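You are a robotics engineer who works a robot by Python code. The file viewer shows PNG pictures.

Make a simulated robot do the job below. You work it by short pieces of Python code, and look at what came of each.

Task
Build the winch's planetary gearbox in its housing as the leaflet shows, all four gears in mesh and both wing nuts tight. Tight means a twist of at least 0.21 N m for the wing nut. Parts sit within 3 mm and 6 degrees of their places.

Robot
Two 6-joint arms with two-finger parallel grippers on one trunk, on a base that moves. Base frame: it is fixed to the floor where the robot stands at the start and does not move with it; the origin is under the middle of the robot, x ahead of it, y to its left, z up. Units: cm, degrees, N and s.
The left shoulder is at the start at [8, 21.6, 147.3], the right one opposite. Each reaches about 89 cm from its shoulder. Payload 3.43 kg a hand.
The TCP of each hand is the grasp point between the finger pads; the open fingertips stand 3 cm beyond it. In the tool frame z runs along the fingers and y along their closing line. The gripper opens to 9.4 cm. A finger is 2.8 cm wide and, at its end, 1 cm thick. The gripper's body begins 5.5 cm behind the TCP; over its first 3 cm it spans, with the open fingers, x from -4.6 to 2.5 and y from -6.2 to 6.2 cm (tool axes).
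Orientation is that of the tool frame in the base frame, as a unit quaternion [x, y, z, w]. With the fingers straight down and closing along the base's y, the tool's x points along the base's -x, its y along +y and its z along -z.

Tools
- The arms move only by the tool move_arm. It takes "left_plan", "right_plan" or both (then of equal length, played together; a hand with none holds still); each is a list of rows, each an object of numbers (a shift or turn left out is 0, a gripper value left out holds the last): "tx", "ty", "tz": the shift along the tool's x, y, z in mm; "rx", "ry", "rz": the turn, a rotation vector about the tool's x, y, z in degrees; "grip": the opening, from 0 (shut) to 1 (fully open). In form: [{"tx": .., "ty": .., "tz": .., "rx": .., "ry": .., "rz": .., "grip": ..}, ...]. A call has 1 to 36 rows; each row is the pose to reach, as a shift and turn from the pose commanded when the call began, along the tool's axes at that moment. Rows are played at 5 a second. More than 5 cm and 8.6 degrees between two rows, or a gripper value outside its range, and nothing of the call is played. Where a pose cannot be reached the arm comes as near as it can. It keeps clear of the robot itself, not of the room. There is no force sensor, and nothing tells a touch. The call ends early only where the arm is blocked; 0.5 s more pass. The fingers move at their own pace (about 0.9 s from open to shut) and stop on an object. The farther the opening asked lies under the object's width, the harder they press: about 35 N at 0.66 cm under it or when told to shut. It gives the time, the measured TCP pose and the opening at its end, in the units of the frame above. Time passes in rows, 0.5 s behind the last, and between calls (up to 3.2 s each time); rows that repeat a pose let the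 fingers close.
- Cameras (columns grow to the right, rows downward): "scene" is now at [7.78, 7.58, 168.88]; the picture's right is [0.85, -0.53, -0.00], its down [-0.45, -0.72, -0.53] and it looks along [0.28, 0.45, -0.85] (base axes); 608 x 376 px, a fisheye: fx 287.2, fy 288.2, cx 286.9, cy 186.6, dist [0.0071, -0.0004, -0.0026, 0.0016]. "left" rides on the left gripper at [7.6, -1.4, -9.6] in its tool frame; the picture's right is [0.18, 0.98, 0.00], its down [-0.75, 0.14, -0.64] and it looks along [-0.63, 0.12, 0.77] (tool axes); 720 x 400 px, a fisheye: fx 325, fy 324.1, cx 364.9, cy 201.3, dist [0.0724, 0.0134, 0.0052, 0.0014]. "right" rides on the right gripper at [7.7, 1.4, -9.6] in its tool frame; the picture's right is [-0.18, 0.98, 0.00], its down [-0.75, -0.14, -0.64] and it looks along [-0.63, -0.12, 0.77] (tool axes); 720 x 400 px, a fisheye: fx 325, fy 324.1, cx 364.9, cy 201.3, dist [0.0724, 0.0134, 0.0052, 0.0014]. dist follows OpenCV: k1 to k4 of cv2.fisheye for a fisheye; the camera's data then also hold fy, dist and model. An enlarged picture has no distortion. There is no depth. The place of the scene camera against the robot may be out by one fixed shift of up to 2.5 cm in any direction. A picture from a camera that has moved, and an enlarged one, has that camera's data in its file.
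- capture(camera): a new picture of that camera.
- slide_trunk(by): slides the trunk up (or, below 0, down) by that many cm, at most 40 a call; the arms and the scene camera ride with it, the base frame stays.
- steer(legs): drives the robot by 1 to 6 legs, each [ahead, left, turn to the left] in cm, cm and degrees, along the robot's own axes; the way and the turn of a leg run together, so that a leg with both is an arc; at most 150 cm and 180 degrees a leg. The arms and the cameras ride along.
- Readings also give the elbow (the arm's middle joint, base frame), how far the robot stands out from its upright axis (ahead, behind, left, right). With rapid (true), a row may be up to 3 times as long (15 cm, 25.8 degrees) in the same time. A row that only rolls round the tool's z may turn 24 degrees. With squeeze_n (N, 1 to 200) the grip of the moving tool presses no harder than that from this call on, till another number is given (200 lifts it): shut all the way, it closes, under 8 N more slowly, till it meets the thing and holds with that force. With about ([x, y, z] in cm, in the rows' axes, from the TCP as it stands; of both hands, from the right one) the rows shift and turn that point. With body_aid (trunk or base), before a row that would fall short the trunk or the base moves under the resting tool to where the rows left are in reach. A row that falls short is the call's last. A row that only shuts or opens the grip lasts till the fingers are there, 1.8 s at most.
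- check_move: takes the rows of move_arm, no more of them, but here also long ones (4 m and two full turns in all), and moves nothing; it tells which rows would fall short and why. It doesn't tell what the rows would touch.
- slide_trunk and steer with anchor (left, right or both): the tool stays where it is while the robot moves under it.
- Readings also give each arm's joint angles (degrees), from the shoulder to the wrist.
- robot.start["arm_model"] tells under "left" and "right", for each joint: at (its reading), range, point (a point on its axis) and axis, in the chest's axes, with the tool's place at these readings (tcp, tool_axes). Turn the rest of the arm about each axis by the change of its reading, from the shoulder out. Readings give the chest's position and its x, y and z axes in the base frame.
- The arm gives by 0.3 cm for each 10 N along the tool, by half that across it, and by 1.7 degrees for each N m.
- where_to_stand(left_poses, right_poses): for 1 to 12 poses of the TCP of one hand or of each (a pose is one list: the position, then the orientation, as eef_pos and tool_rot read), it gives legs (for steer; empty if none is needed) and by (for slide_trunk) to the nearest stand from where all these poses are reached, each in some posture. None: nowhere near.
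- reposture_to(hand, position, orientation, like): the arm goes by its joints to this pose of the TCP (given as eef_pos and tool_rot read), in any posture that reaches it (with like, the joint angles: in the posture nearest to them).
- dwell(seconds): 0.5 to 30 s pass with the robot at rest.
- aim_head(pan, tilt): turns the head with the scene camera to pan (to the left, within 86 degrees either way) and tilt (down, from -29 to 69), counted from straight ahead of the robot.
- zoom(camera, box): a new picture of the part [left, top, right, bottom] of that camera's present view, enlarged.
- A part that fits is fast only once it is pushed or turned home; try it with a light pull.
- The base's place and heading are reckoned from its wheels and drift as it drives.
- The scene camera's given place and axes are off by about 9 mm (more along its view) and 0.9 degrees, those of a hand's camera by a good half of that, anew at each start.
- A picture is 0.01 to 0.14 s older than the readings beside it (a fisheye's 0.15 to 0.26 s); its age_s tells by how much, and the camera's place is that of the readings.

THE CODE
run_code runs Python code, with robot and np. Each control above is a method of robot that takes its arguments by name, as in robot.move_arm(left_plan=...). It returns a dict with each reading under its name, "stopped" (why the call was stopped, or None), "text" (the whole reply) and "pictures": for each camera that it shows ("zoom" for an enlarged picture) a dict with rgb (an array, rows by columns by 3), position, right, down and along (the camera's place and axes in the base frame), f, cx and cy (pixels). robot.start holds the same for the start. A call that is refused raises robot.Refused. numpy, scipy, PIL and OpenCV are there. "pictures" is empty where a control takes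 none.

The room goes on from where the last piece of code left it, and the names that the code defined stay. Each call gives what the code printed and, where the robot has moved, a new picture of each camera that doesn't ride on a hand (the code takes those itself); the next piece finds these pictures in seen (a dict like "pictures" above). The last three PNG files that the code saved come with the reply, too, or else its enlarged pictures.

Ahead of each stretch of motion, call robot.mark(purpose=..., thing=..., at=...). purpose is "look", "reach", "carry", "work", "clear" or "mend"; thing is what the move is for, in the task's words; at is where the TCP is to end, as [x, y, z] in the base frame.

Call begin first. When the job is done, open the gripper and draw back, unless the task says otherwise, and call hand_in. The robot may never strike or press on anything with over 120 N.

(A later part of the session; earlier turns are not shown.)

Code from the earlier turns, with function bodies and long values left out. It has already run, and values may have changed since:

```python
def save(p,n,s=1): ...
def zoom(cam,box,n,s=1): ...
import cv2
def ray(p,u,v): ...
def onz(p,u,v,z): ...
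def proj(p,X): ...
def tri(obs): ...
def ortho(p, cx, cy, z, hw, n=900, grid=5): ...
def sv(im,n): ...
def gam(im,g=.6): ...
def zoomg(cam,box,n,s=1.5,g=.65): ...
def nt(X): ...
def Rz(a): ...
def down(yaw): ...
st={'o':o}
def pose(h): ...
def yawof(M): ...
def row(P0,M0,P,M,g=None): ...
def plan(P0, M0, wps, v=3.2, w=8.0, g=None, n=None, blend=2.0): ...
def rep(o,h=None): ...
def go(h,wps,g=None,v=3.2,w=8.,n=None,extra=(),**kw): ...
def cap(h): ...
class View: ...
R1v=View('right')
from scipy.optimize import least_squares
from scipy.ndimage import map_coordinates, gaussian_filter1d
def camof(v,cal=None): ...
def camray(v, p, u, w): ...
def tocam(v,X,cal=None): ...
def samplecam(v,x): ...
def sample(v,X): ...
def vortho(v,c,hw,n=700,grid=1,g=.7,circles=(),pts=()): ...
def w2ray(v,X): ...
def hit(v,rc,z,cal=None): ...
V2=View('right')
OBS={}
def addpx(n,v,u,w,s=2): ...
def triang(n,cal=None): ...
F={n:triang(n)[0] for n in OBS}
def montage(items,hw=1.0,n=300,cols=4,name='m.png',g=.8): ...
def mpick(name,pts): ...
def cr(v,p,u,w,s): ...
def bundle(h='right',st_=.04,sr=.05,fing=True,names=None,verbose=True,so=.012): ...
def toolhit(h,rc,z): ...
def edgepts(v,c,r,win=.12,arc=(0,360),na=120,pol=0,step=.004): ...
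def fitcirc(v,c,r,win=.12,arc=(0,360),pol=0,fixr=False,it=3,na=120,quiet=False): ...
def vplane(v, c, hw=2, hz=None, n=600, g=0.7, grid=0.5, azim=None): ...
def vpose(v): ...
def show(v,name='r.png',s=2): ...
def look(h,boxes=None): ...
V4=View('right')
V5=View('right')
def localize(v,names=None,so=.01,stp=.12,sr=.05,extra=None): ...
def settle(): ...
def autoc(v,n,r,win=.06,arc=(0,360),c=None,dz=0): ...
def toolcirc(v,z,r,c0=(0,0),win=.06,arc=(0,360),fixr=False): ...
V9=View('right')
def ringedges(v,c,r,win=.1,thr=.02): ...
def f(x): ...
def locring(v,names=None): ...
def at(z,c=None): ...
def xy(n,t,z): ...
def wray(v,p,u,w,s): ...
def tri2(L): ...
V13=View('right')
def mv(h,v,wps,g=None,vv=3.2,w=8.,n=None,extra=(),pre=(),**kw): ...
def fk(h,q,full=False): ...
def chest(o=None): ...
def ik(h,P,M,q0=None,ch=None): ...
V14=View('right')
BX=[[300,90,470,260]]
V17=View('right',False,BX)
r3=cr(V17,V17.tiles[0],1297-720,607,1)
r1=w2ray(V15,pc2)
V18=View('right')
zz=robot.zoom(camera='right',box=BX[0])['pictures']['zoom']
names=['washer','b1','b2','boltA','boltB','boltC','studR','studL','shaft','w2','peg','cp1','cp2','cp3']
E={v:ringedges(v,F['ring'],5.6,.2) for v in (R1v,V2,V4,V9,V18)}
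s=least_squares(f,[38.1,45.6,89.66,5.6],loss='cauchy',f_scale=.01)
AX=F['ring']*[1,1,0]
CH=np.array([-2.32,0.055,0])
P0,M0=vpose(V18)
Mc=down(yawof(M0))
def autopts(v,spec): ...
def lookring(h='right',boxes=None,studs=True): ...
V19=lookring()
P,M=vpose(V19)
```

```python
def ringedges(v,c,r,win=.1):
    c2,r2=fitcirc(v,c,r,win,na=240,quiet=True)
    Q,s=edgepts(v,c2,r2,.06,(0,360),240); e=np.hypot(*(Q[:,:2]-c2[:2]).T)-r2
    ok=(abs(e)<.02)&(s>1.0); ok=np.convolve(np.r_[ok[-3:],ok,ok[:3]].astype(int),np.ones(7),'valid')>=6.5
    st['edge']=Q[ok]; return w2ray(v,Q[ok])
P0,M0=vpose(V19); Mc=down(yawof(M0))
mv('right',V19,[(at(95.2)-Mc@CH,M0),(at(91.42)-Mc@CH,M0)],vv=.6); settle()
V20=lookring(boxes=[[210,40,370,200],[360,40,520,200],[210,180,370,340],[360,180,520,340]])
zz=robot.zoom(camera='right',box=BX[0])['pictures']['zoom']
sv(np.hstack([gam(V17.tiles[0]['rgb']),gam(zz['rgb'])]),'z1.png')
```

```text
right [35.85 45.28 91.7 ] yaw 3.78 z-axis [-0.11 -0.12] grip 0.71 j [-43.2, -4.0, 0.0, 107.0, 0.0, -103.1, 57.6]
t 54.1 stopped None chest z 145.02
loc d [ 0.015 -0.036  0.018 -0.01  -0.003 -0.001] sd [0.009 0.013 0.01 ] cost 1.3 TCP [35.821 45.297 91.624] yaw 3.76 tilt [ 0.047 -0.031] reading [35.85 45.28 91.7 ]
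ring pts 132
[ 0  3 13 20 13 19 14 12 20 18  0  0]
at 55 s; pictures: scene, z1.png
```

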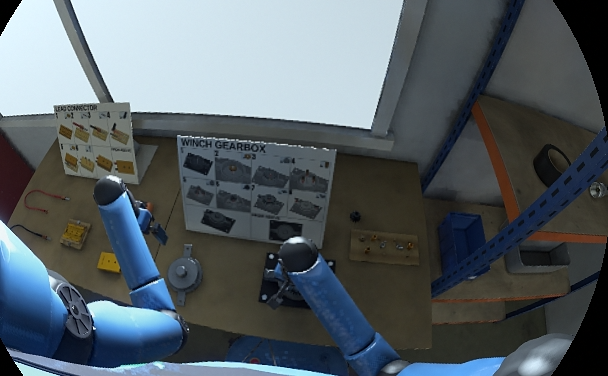

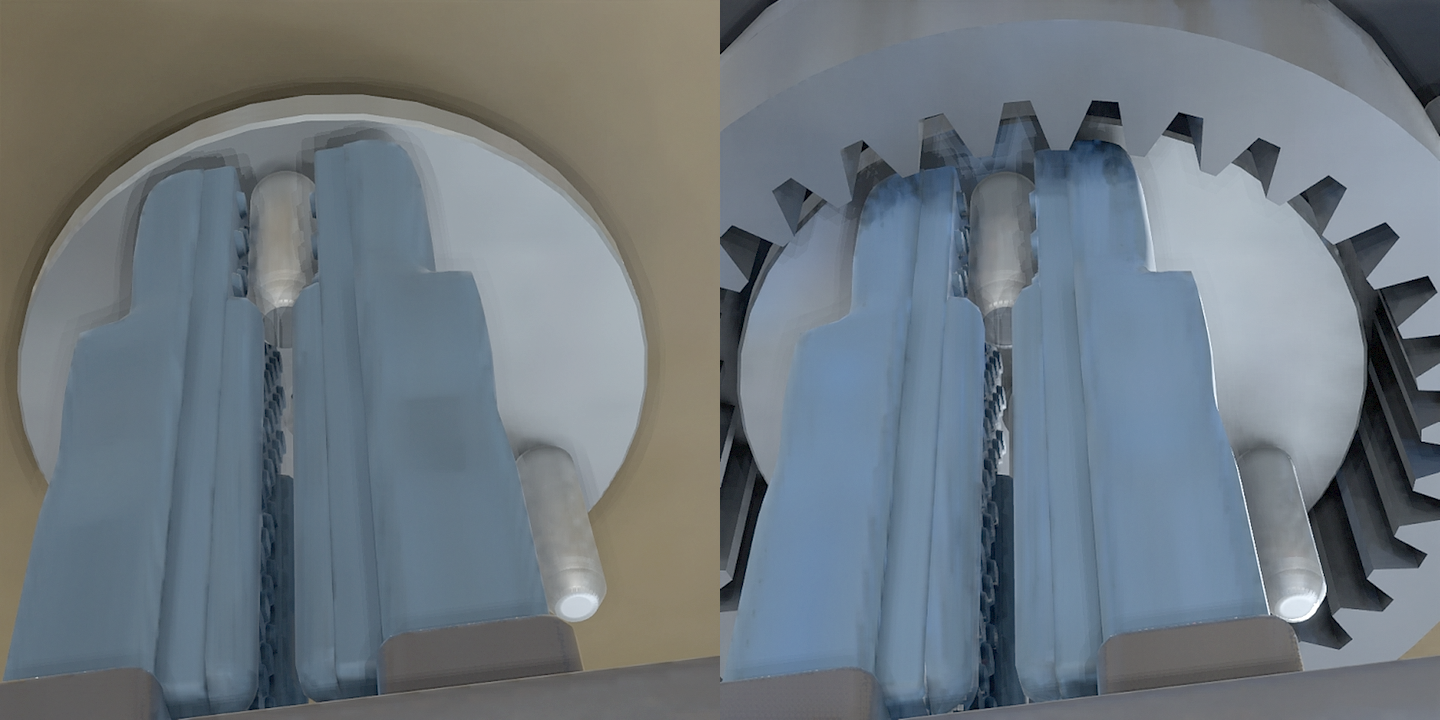

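```python
P0,M0=vpose(V20)
pin_az=yawof(M0)+180-1.0
robot.mark(purpose='clear',thing='carrier',at=list(P0+[0,0,5]))
o=robot.move_arm(right_plan=[dict(tz=-1.5),dict(tz=-1.5,grip=1.3/9.4)]); rep(o,'right')
Pn=P0+[0,0,-.05]
B1=F['b1'].copy(); B1[2]=91.2
robot.mark(purpose='reach',thing='bush',at=list(B1))
P0_,M0_=Pn,M0
rows=plan(Pn,M0,[(Pn+[0,0,3.2],M0),(Pn+[0.8,-1.6,5.2],M0),(xy(53,17,96.6),down(4)),(B1+[0,0,3.2],down(4)),(B1,down(4))],v=2.4)
for r_ in rows[3:]: r_['grip']=2.3/9.4
print(robot.check_move(right_plan=rows)['text']); o=robot.move_arm(right_plan=rows); rep(o,'right'); settle()
V21=View('right'); show(V21)
def bushtool(v,c):
    P,M=vpose(v); c2,r2=fitcirc(v,c,.62,.25,quiet=True); c2,r2=fitcirc(v,c2,.6,.06,quiet=True)
    return c2,M.T@(c2-P),r2
print(bushtool(V21,F['b1']))
montage([(n,V21,F[n]) for n in ['b1','b2']],name='m1.png',cols=2)
```

```text
right [35.99 45.36 91.6 ] yaw 3.78 z-axis [-0.11 -0.12] grip 1.33 j [-43.1, -3.9, 0.0, 106.9, 0.0, -103.1, 57.5]
t 55.6 stopped None chest z 144.87
every row is in reach
right [54.46 31.04 91.01] yaw 3.78 z-axis [-0.11 -0.  ] grip 2.32 j [-4.8, 2.8, 0.0, 98.6, 0.0, -101.5, 19.1]
t 59.1 stopped None chest z 144.87
(array([54.424, 30.817, 88.9  ]), array([ 0.063, -0.162,  2.293]), np.float64(0.5694925574988075))
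at 60 s; pictures: scene, r.png, m1.png
```

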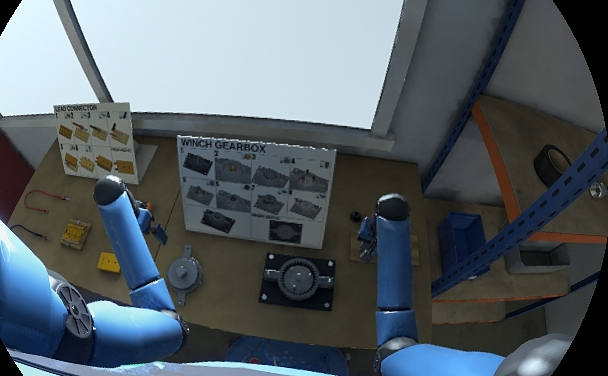

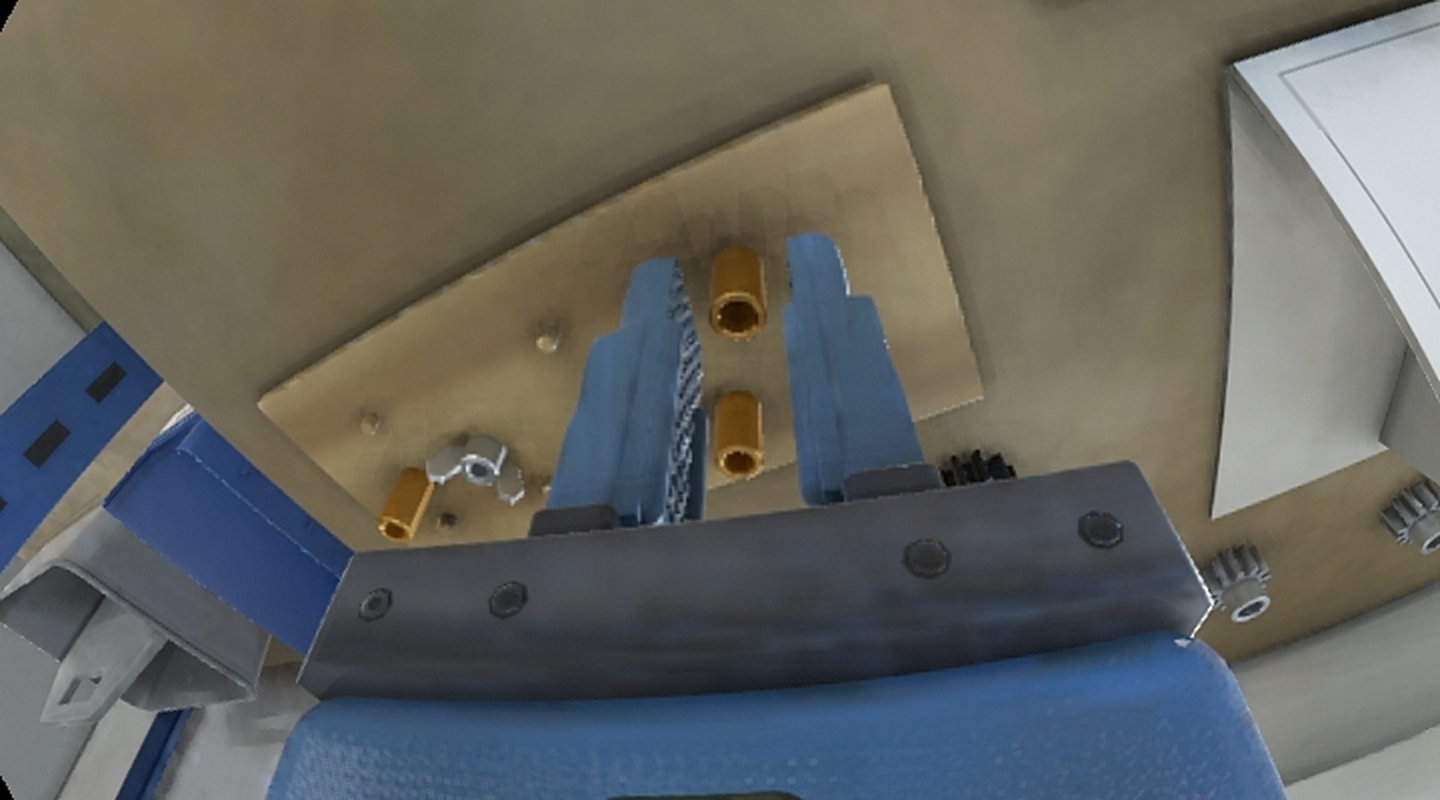

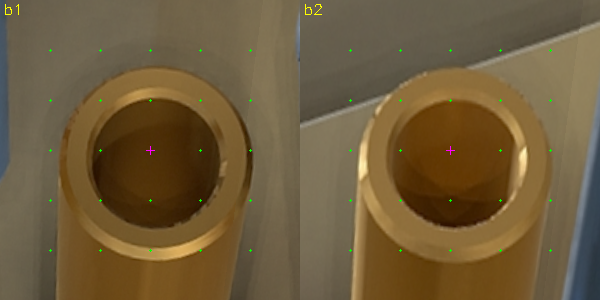

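```python
def gridcirc(v,c,rs,span=.25,pol=(1,),n=None,arc=(0,360)):
    # best centre for concentric edges of fixed radii
    c=np.array(c,float); hw=max(rs)+span+.05; s=.005; n=int(2*hw/s)
    jj,ii=np.meshgrid(np.arange(n),np.arange(n))
    X=np.stack([c[0]-hw+ii*s,c[1]-hw+jj*s,np.full((n,n),c[2])],-1)
    I=np.sqrt(sample(v,X).mean(2).clip(0)); I=cv2.GaussianBlur(I,(0,0),1.5); gx,gy=np.gradient(I)
    a=np.radians(np.linspace(arc[0],arc[1],72,endpoint=False)); ca,sa=np.cos(a),np.sin(a)
    def score(dx,dy):
        t=0
        for r_,p in zip(rs,pol):
            i=(hw+dx[...,None]+r_*ca)/s; j=(hw+dy[...,None]+r_*sa)/s
            g=map_coordinates(gx,[i,j],order=1)*ca+map_coordinates(gy,[i,j],order=1)*sa
            g=abs(g) if p==0 else np.clip(p*g,0,None)
            t=t+np.sqrt(g).mean(-1)
        return t
    d=np.arange(-span,span,.005); DX,DY=np.meshgrid(d,d,indexing='ij'); S=score(DX,DY); k=np.unravel_index(S.argmax(),S.shape)
    return c+[DX[k],DY[k],0],float(S.max()/np.median(S))
def bushtop(v,c):
    c2,q=gridcirc(v,np.array(c)-[0,0,.045],[.425]); return c2+[0,0,.045],q
for n in ('b1','b2'):
    c,q=bushtop(V21,F[n]); print(n,c-F[n],q); OBS[n][V21]=w2ray(V21,c)
localize(V21); P,M=vpose(V21); q=M.T@(F['b1']-P); print(q)
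o=robot.move_arm(right_plan=[dict(tx=q[0]*10,ty=q[1]*10),dict(tx=q[0]*10,ty=q[1]*10,grip=0.)],squeeze_n=7); rep(o,'right')
assert 1.1<o['right_grip_width']<1.35
PZ=90.83
def pinat(az): return AX+3.0*np.array([np.cos(np.radians(az)),np.sin(np.radians(az)),0])+[0,0,PZ]
pB=pinat(pin_az); Pn=np.array([F['b1'][0],F['b1'][1],P[2]]); dz=P[2]-F['b1'][2]
Hh=pB+[0,0,2.4+.6+dz]; print(Hh)
robot.mark(purpose='carry',thing='bush',at=list(Hh))
o=robot.move_arm(right_plan=[dict(tz=-2),dict(tz=-6),dict(tz=-12)]); rep(o,'right')
zz=zoomg('right',[310,90,430,210],'z1.png',1,.7)
```

```text
b1 [-0.055 -0.045  0.   ] 6.374870066710036
b2 [-0.045 -0.045  0.   ] 6.461107422905299
loc d [ 0.063  0.043 -0.016  0.002  0.     0.   ] sd [0.036 0.015 0.046] cost 0.2 TCP [54.538 31.023 91.177] yaw 3.91 tilt [0.03  0.071] reading [54.55 31.02 91.16]
[-0.013 -0.09   2.277]
right [54.46 30.88 91.11] yaw 3.78 z-axis [-0.11 -0.  ] grip 1.25 j [-4.6, 2.8, 0.0, 98.6, 0.0, -101.5, 19.0]
t 62.3 stopped None chest z 144.87
[35.127 45.311 96.107]
right [54.6  30.81 92.4 ] yaw 3.78 z-axis [-0.11 -0.  ] grip 1.26 j [-4.4, 3.1, 0.0, 100.5, 0.0, -103.7, 18.8]
t 63.4 stopped None chest z 144.87
at 63 s; pictures: scene, z1.png
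```

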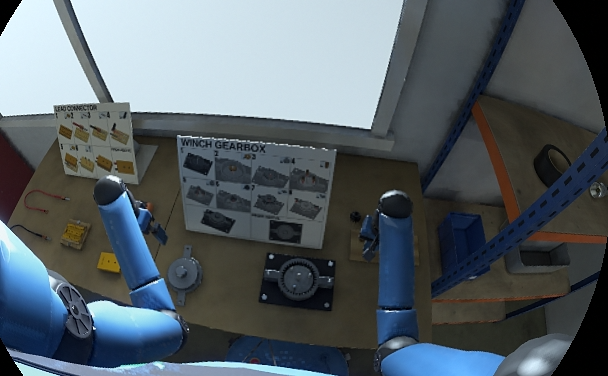

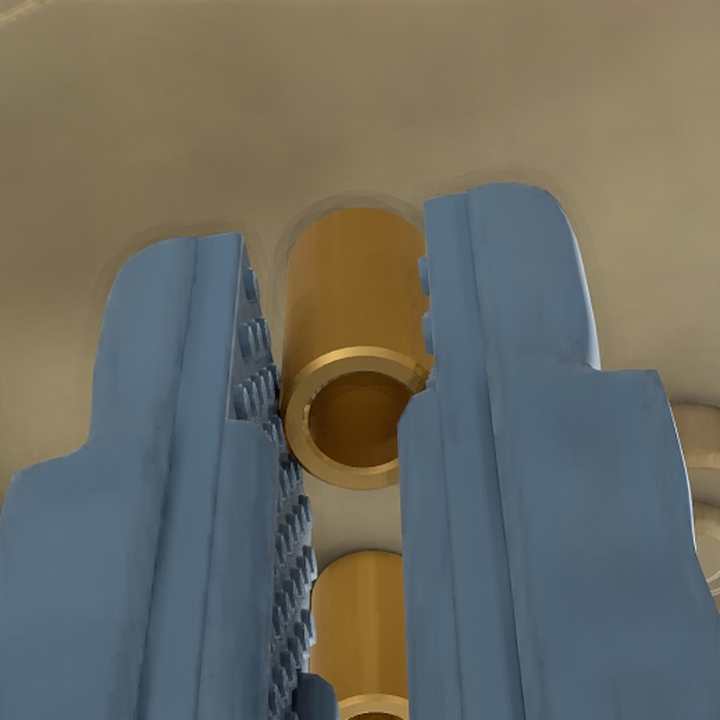

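```python
Pn=np.array([54.56,30.93,92.38]); M4=down(3.85)
mv('right',(Pn,M4),[(Pn+[-1.5,.7,2.6],M4),(xy(50,19,97),M4),(xy(47.6,28.5,97),M4),(Hh,M4)],vv=2.6); settle()
V22=View('right'); show(V22); locring(V22,[])
sv(vortho(V22,at(PZ),7,1000,1,pts=[pinat(pin_az+k*120) for k in range(3)]+[F['shaft']]),'o1.png')
```

```text
right [35.13 45.29 95.99] yaw 3.78 z-axis [-0.11 -0.  ] grip 1.26 j [-44.1, -3.4, 0.0, 114.5, 0.1, -111.1, 58.5]
t 66.2 stopped None chest z 144.87
loc d [ 0.006 -0.02  -0.016  0.012 -0.004 -0.001] sd [0.013 0.017 0.012] cost 1.0 TCP [35.228 45.204 96.038] yaw 3.93 tilt [-0.052 -0.045] reading [35.14 45.26 95.97]
ring pts 123
[ 0 10 21 19 12 19  0  9 19 13  0  1]
at 67 s; pictures: scene, r.png, o1.png
```

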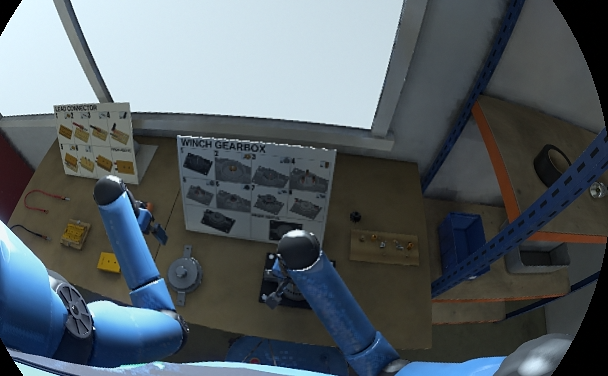

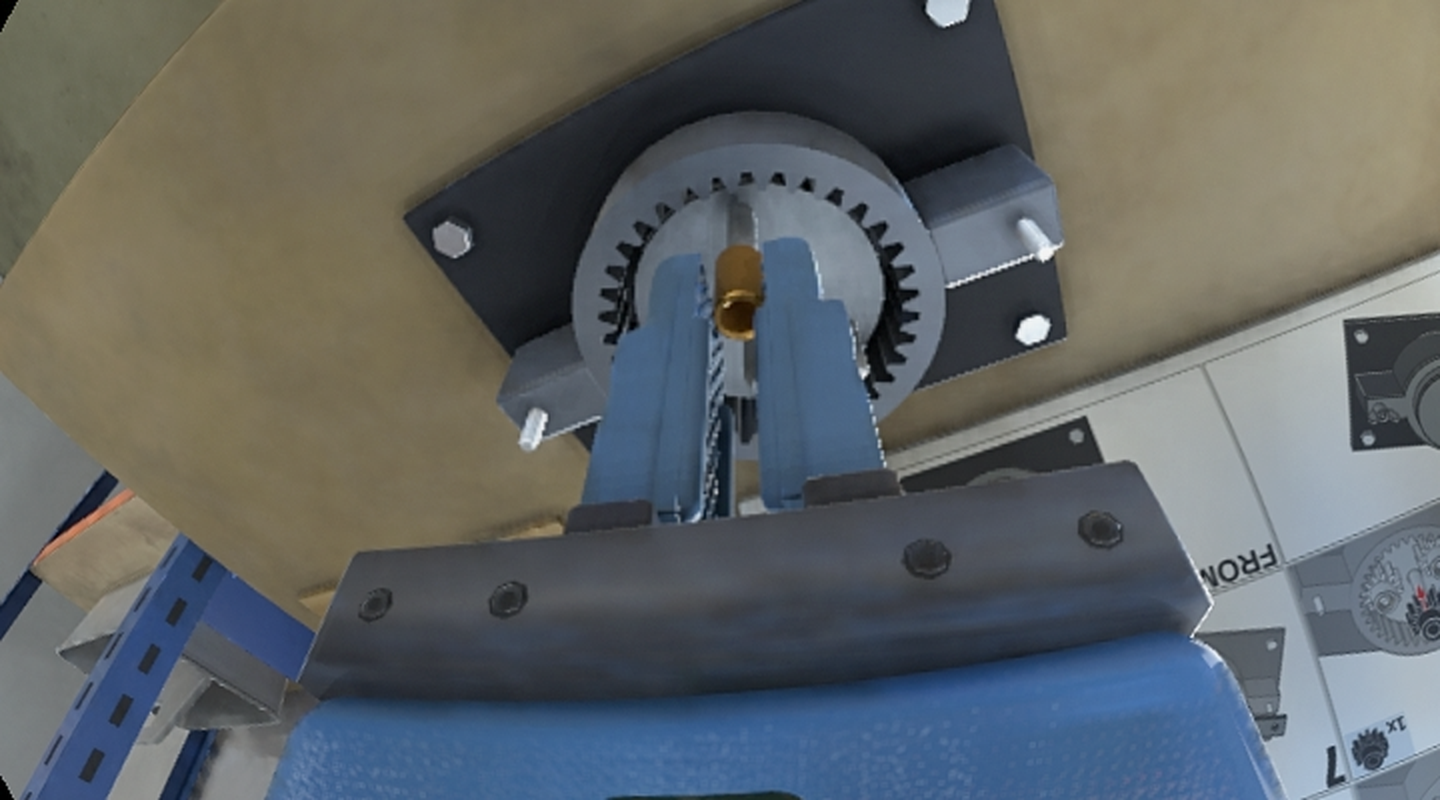

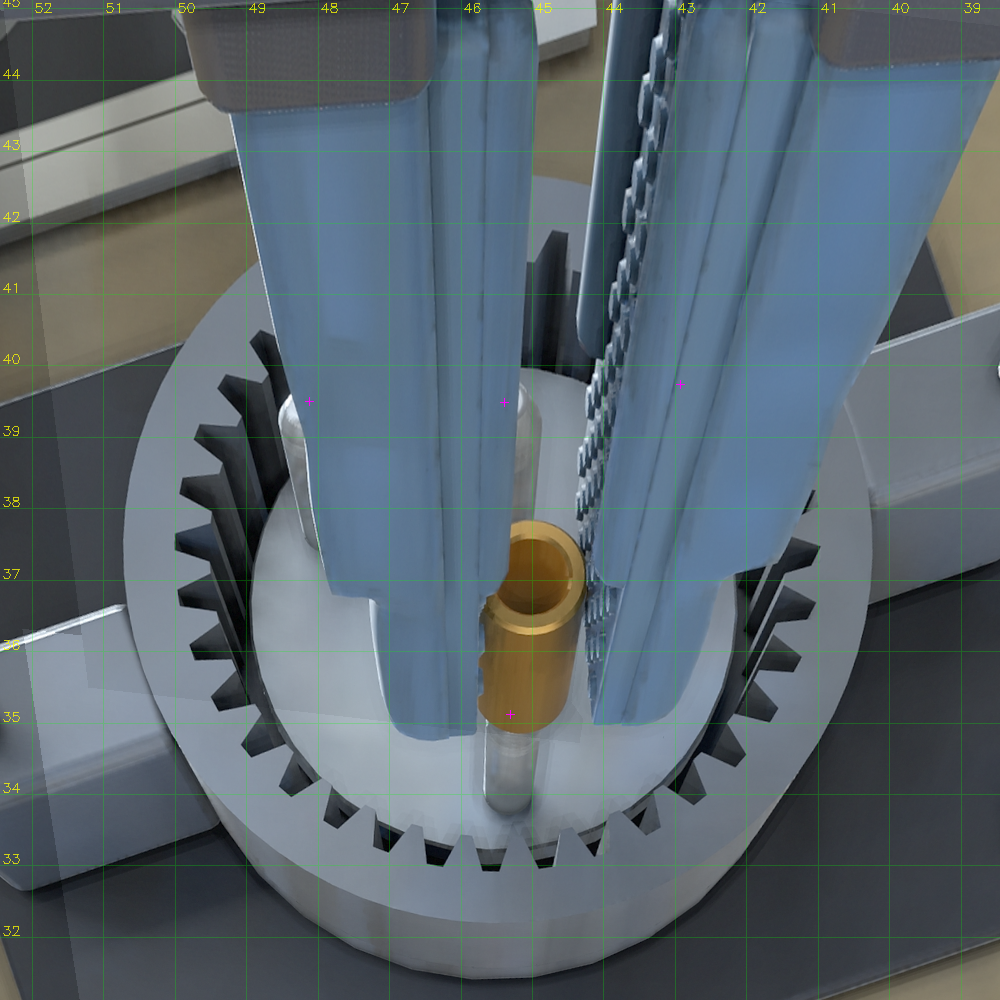

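```python
DZ=88.27
def measure_bush(v,pin,zt,name='m1.png'):
    P,M=vpose(v); yw=yawof(M); arc=(yw+180-10-75,yw+180-10+75)
    pb,q1=gridcirc(v,at(DZ,pin),[.4],pol=(0,),arc=arc)
    top,q2=bushtop(v,P+M@[0,0,zt]); bot,q3=gridcirc(v,P+M@[0,0,zt+2.35],[.65],pol=(0,),arc=arc)
    print('pin',pb,q1,'r',np.linalg.norm((pb-AX)[:2]),'az',np.degrees(np.arctan2(*(pb-AX)[1::-1])),'| top',M.T@(top-P),q2,'bot',M.T@(bot-P),q3)
    sv(np.hstack([vortho(v,pb,1.2,400,0,circles=[(pb,.4)]),vortho(v,bot,1.2,400,0,circles=[(bot,.65)]),vortho(v,top,1.2,400,0,circles=[(top,.6)])]),name)
    print('pin - bush bottom',(pb-bot)[:2]); return pb,top,bot
pb,top,bot=measure_bush(V22,pB,2.277)
```

```text
pin [35.162 45.246 88.27 ] 1.9791310784853704 r 2.968920832577803 az -175.95183246112578 | top [-0.01  -0.001  2.277] 3.6115830456394393 bot [ 0.    -0.005  4.627] 3.6098470308746324
pin - bush bottom [-0.062  0.051]
at 67 s; pictures: m1.png
```

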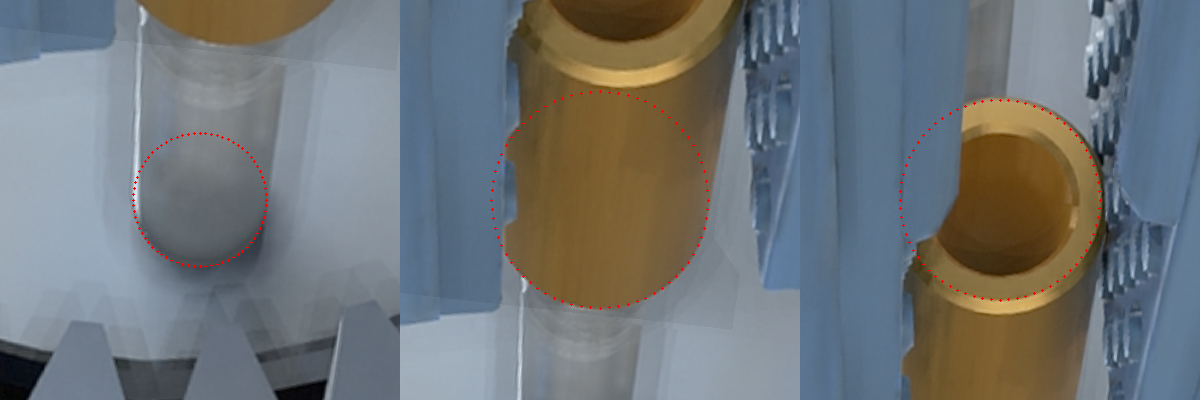

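```python
def seat_bush(v,pb,bot,zt):
    P0,M0=vpose(v); u=(pb-AX)*[1,1,0]; tgt=AX+u/np.linalg.norm(u)*2.99
    d=(tgt-bot)*[1,1,0]; zf=DZ+2.4+zt-.04
    mv('right',v,[(P0+d+[0,0,-.5],M0),(at(zf,P0+d),M0)],vv=.5); settle()
    v2=View('right',False,[[210,40,370,200],[360,40,520,200],[210,180,370,340],[360,180,520,340],[310,100,420,210]]); locring(v2,[])
    P,M=vpose(v2); top,q=bushtop(v2,P+M@[0,0,zt]); print('top in tool',M.T@(top-P),'world',top)
    sv(gam(v2.tiles[-1]['rgb']),'z1.png'); return v2
V23=seat_bush(V22,pb,bot,2.277)
```

```text
right [35.07 45.23 93.03] yaw 3.78 z-axis [0. 0.] grip 1.26 j [-44.3, -4.5, 0.0, 110.2, 0.0, -105.6, 58.7]
t 68.6 stopped None chest z 144.87
loc d [ 0.019  0.065 -0.053  0.031 -0.008  0.002] sd [0.01  0.014 0.011] cost 1.8 TCP [35.078 45.18  93.035] yaw 3.88 tilt [ 0.054 -0.06 ] reading [35.06 45.22 93.02]
ring pts 130
[ 0  9 20 19 12 15 11 13 20 11  0  0]
top in tool [ 0.    -0.     2.277] world [35.08  45.177 90.758]
at 69 s; pictures: scene, z1.png
```

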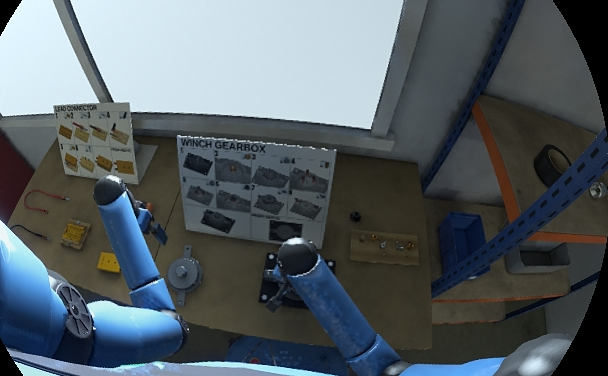

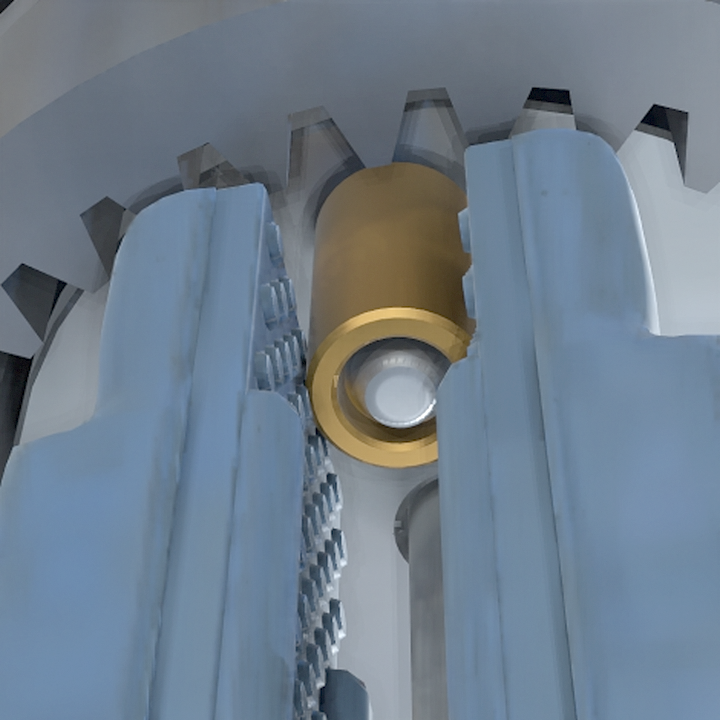

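```python
def leave_to(v,gopen,wps,gnext,purpose_thing,rise=3.6,vv=2.5,w=7.5,h='right'):
    P0,M0=vpose(v)
    robot.mark(purpose='clear',thing=purpose_thing[0],at=list(P0+[0,0,rise]))
    o=robot.move_arm(**{h+'_plan':[dict(grip=gopen/9.4)]})
    robot.mark(purpose='reach',thing=purpose_thing[1],at=list(wps[-1][0]))
    rows=plan(P0,M0,[(P0+[0,0,rise],M0)]+wps,v=vv,w=w)
    for r_ in rows[2:]: r_['grip']=gnext/9.4
    c=robot.check_move(**{h+'_plan':rows})['text']
    if 'fall short' in c: raise RuntimeError(c)
    o=robot.move_arm(**{h+'_plan':rows}); rep(o,h); settle()
B2=F['b2'].copy(); B2[2]=91.2
leave_to(V23,2.0,[(xy(53,18,96.7),down(27)),(B2+[0,0,3.2],down(50)),(B2,down(50))],2.3,('bush','bush'))
V24=View('right'); show(V24)
c,q=bushtop(V24,F['b2']); P,M=vpose(V24); print(c-F['b2'],q,M.T@(c-P))
montage([('b2',V24,c),('peg',V24,F['peg']),('boltA',V24,F['boltA']),('n1',V24,F['n1'])],name='m1.png',cols=4)
zs=zoomg('scene',[265,255,325,305],'z1.png',1.3,.7)
```

```text
right [59.16 30.66 91.11] yaw 50.05 z-axis [0.06 0.15] grip 2.24 j [-1.8, 9.3, 0.0, 90.3, 0.1, -99.7, -30.0]
t 73.9 stopped None chest z 144.87
[-0.1  -0.05  0.  ] 6.943904427051677 [ 0.164 -0.162  2.096]
at 74 s; pictures: scene, r.png, m1.png, z1.png
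```

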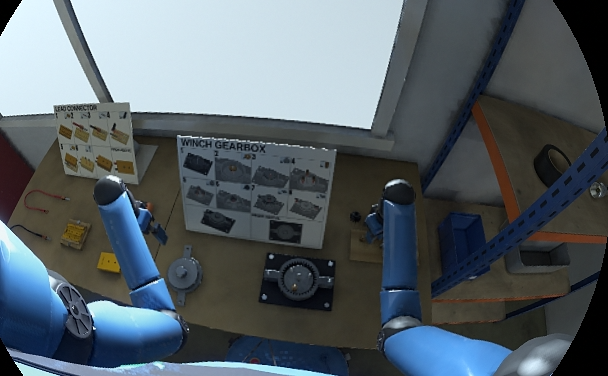

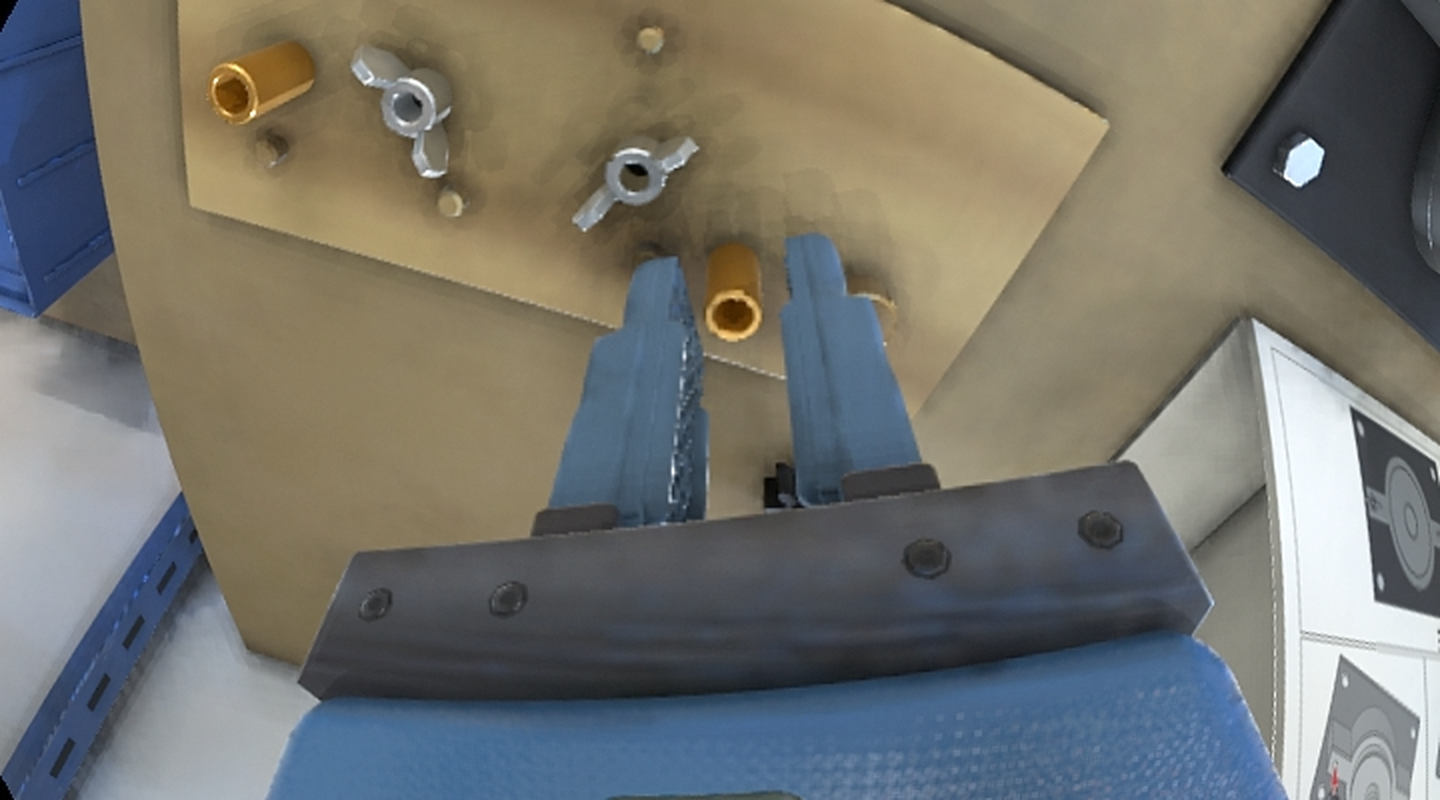

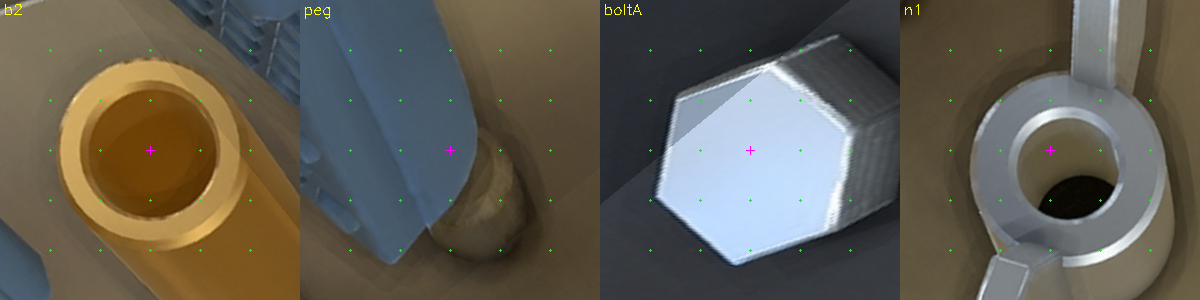

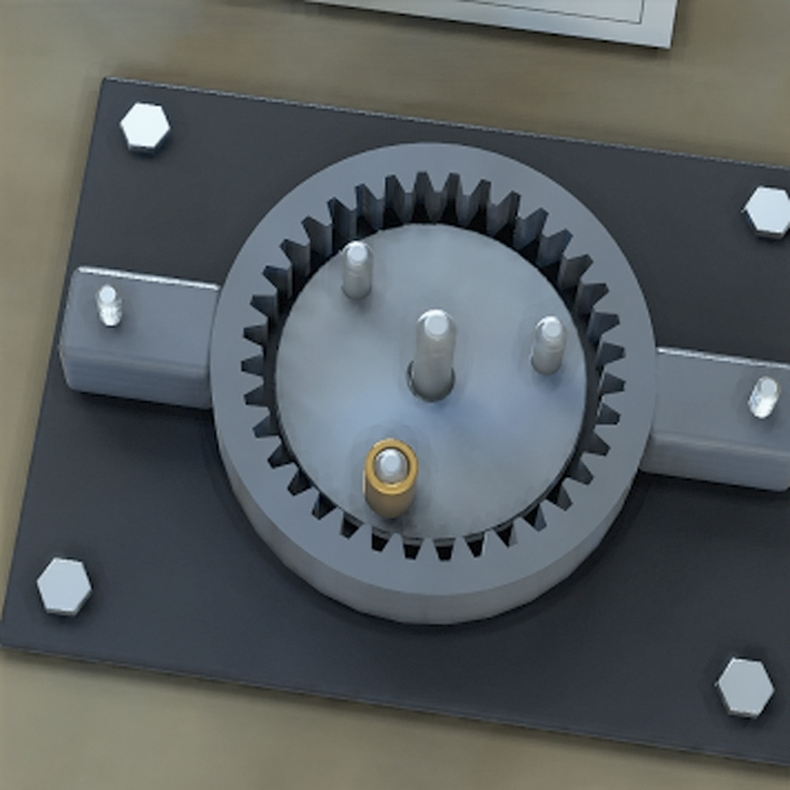

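```python
OBS['b2'][V24]=w2ray(V24,c); mpick('m1.png',[(753,165),(1067,163)])
localize(V24,['b2','boltA']); print(triang('n1'))
addpx('b3',V24,232,93); b3=hit(V24,OBS['b3'][V24],88.91); F['b3'],q=bushtop(V24,b3); print('b3',F['b3'],q,bushtop(V21,F['b3']))
def take_bush(v,n):
    P,M=vpose(v); q=M.T@(F[n]-P); print('in tool',q); zt=2.277
    d=dict(tx=q[0]*10,ty=q[1]*10,tz=(q[2]-zt)*10)
    o=robot.move_arm(right_plan=[d,dict(d,grip=0.)],squeeze_n=7); rep(o,'right')
    assert 1.1<o['right_grip_width']<1.35
    return F[n]+[0,0,zt],M
def carry_bush(Pn,M,wps,thing='bush'):
    robot.mark(purpose='carry',thing=thing,at=list(wps[-1][0]))
    pre=[row(Pn,M,Pn+[0,0,z],M) for z in (.2,.6,1.3)]
    P1=Pn+[0,0,1.3]; rows=pre[:]
    # rest of the path, expressed from the same start pose
    for r_ in plan(P1,M,wps,2.6,7.5):
        rr=dict(r_); t=np.array([rr['tx'],rr['ty'],rr['tz']])+M.T@np.array([0,0,13.]); rr.update(tx=t[0],ty=t[1],tz=t[2]); rows.append(rr)
    c=robot.check_move(right_plan=rows)['text']
    if 'fall short' in c: raise RuntimeError(c)
    o=robot.move_arm(right_plan=rows); rep(o,'right'); settle()
Pn,M=take_bush(V24,'b2')
pC=pinat(185-120); Hh=pC+[0,0,2.4+.6+2.277]
carry_bush(Pn,M,[(Pn+[-1.5,.9,3.9],M),(xy(56,20,97.2),M),(xy(54,30,97.6),M),(Hh+[0,0,1.1],M),(Hh,M)])
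V25=View('right'); show(V25); locring(V25,[])
pb,top,bot=measure_bush(V25,pC,2.277)
```

```text
loc d [ 0.099  0.048 -0.009 -0.012 -0.017  0.024] sd [0.018 0.015 0.018] cost 0.9 TCP [59.102 30.675 91.007] yaw 49.89 tilt [0.068 0.211] reading [59.14 30.67 91.13]
(array([58.426, 27.076, 87.498]), array([0.003, 0.005, 0.002]))
b3 [61.206 18.835 88.91 ] 5.764973750259698 (array([61.241, 18.84 , 88.91 ]), 3.773649868434046)
in tool [ 0.163 -0.16   2.088]
right [59.21 30.35 91.19] yaw 49.80 z-axis [-0.05  0.1 ] grip 1.24 j [-1.4, 9.3, 0.0, 90.8, 0.2, -100.1, -30.4]
t 76.0 stopped None chest z 144.87
right [39.23 47.89 96.18] yaw 49.80 z-axis [-0.05  0.1 ] grip 1.24 j [-40.5, 3.3, 0.0, 107.4, 0.2, -110.6, 8.8]
t 79.7 stopped None chest z 144.87
loc d [ 0.04   0.073 -0.079 -0.001  0.008  0.001] sd [0.015 0.016 0.008] cost 2.1 TCP [39.22  47.951 96.268] yaw 50.04 tilt [0.005 0.178] reading [39.23 47.9  96.19]
ring pts 139
[12  0  3 20 20 16  0  0 18 10 20 20]
pin [39.361 48.194 88.27 ] 2.1989190999620063 r 3.0056589372933007 az 65.67943871663161 | top [0.06  0.009 2.277] 5.669010648834295 bot [ 0.057 -0.002  4.627] 3.3069400755927663
pin - bush bottom [0.176 0.274]
at 80 s; pictures: scene, r.png, m1.png
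```

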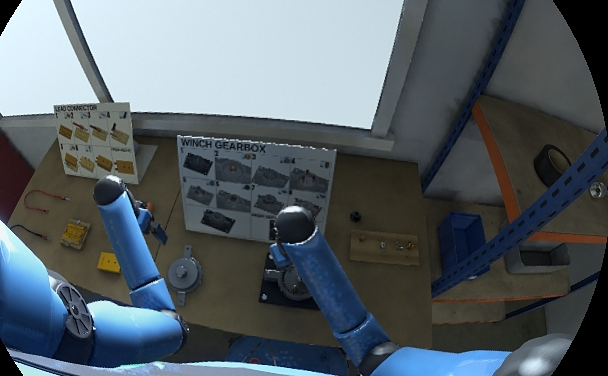

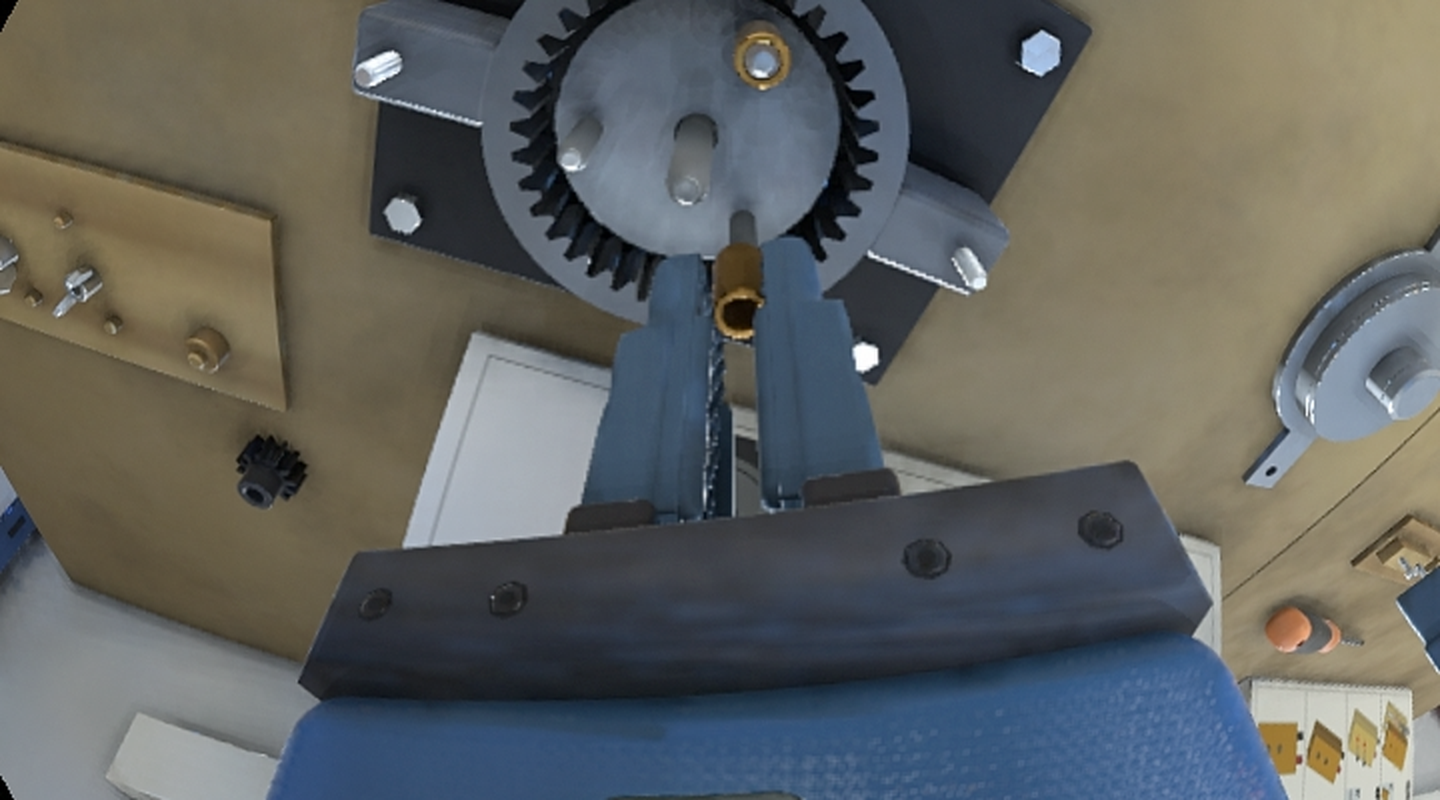

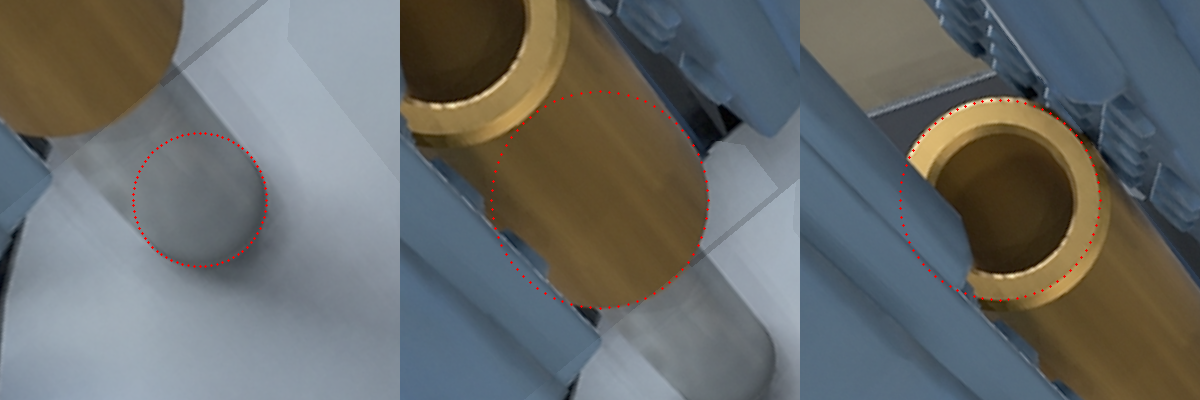

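```python
def seat_bush(v,pb,bot,zt):
    P0,M0=vpose(v); u=(pb-AX)*[1,1,0]; tgt=AX+u/np.linalg.norm(u)*2.995
    d=(tgt-bot)*[1,1,0]; zf=DZ+2.4+zt-.08
    pre=[row(P0,M0,P0+d+[0,0,-.25],M0)]
    zs=np.linspace(P0[2]-.55,zf,7); rows=pre+[row(P0,M0,at(z,P0+d),M0) for z in zs]
    o=robot.move_arm(right_plan=rows); rep(o,'right'); settle()
    v2=View('right',False,[[210,40,370,200],[360,40,520,200],[210,180,370,340],[360,180,520,340],[220,0,360,140],[350,0,490,140],[310,100,420,210]]); locring(v2,[])
    P,M=vpose(v2); top,q=bushtop(v2,P+M@[0,0,zt]); print('top in tool',M.T@(top-P),'world',top)
    sv(gam(v2.tiles[-1]['rgb']),'z1.png'); return v2
V26=seat_bush(V25,pb,bot,2.277)
```

```text
right [39.52 48.32 92.92] yaw 49.80 z-axis [-0.05  0.1 ] grip 1.25 j [-40.6, 2.9, 0.0, 101.7, 0.1, -104.6, 8.8]
t 82.0 stopped None chest z 144.88
loc d [-0.102 -0.068  0.009  0.002  0.011 -0.   ] sd [0.013 0.014 0.007] cost 1.3 TCP [39.427 48.293 92.954] yaw 49.93 tilt [0.059 0.214] reading [39.51 48.32 92.91]
ring pts 109
[ 5  0  0 20 20 13  0  0  2  9 20 20]
top in tool [0.024 0.006 2.277] world [39.409 48.286 90.677]
at 82 s; pictures: scene, z1.png
```

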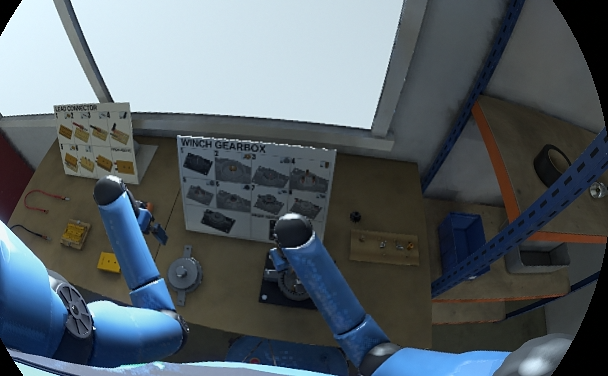

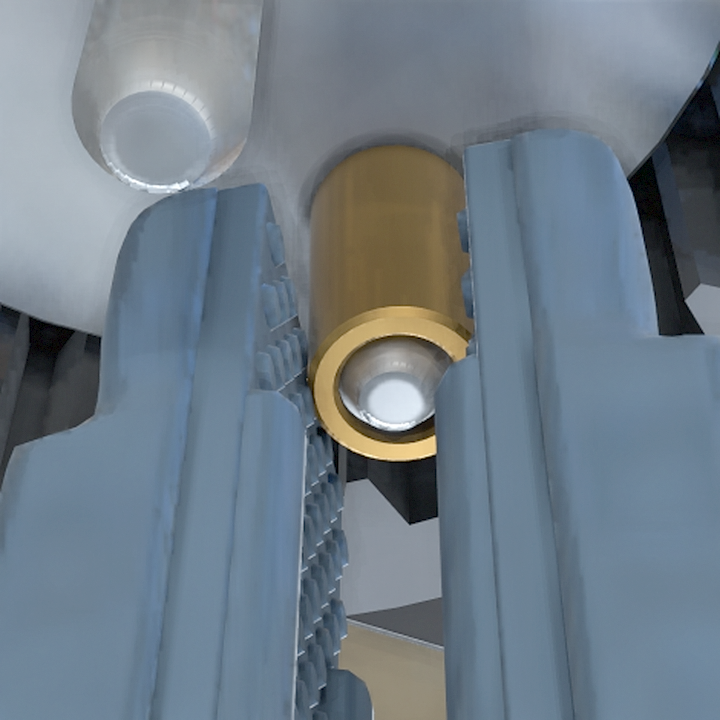

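```python
F['b3']=np.array([61.22,18.84,88.91]); B3=F['b3']+[0,0,2.28]
leave_to(V26,2.0,[(xy(54,22,96.9),down(22)),(xy(60,6,96.3),down(-22)),(B3+[0,0,3.2],down(-45)),(B3,down(-45))],2.3,('bush','bush'),vv=3.0,w=8.4)
V27=View('right'); show(V27)
c,q=bushtop(V27,F['b3']); P,M=vpose(V27); print(c-F['b3'],q,M.T@(c-P),P,V27.tcp[0])
montage([('b3',V27,c),('n1',V27,triang('n1')[0])],name='m1.png',cols=2)
```

```text
right [61.32 18.62 91.1 ] yaw -44.82 z-axis [-0.12  0.3 ] grip 2.38 j [15.1, 9.2, 0.0, 90.7, 0.2, -100.0, 47.9]
t 87.7 stopped None chest z 144.88
[-0.045 -0.14   0.   ] 3.4651033146259604 [ 0.256 -0.115  2.175] [61.438 18.593 91.085] [61.47 18.7  91.01]
at 88 s; pictures: scene, r.png, m1.png
```

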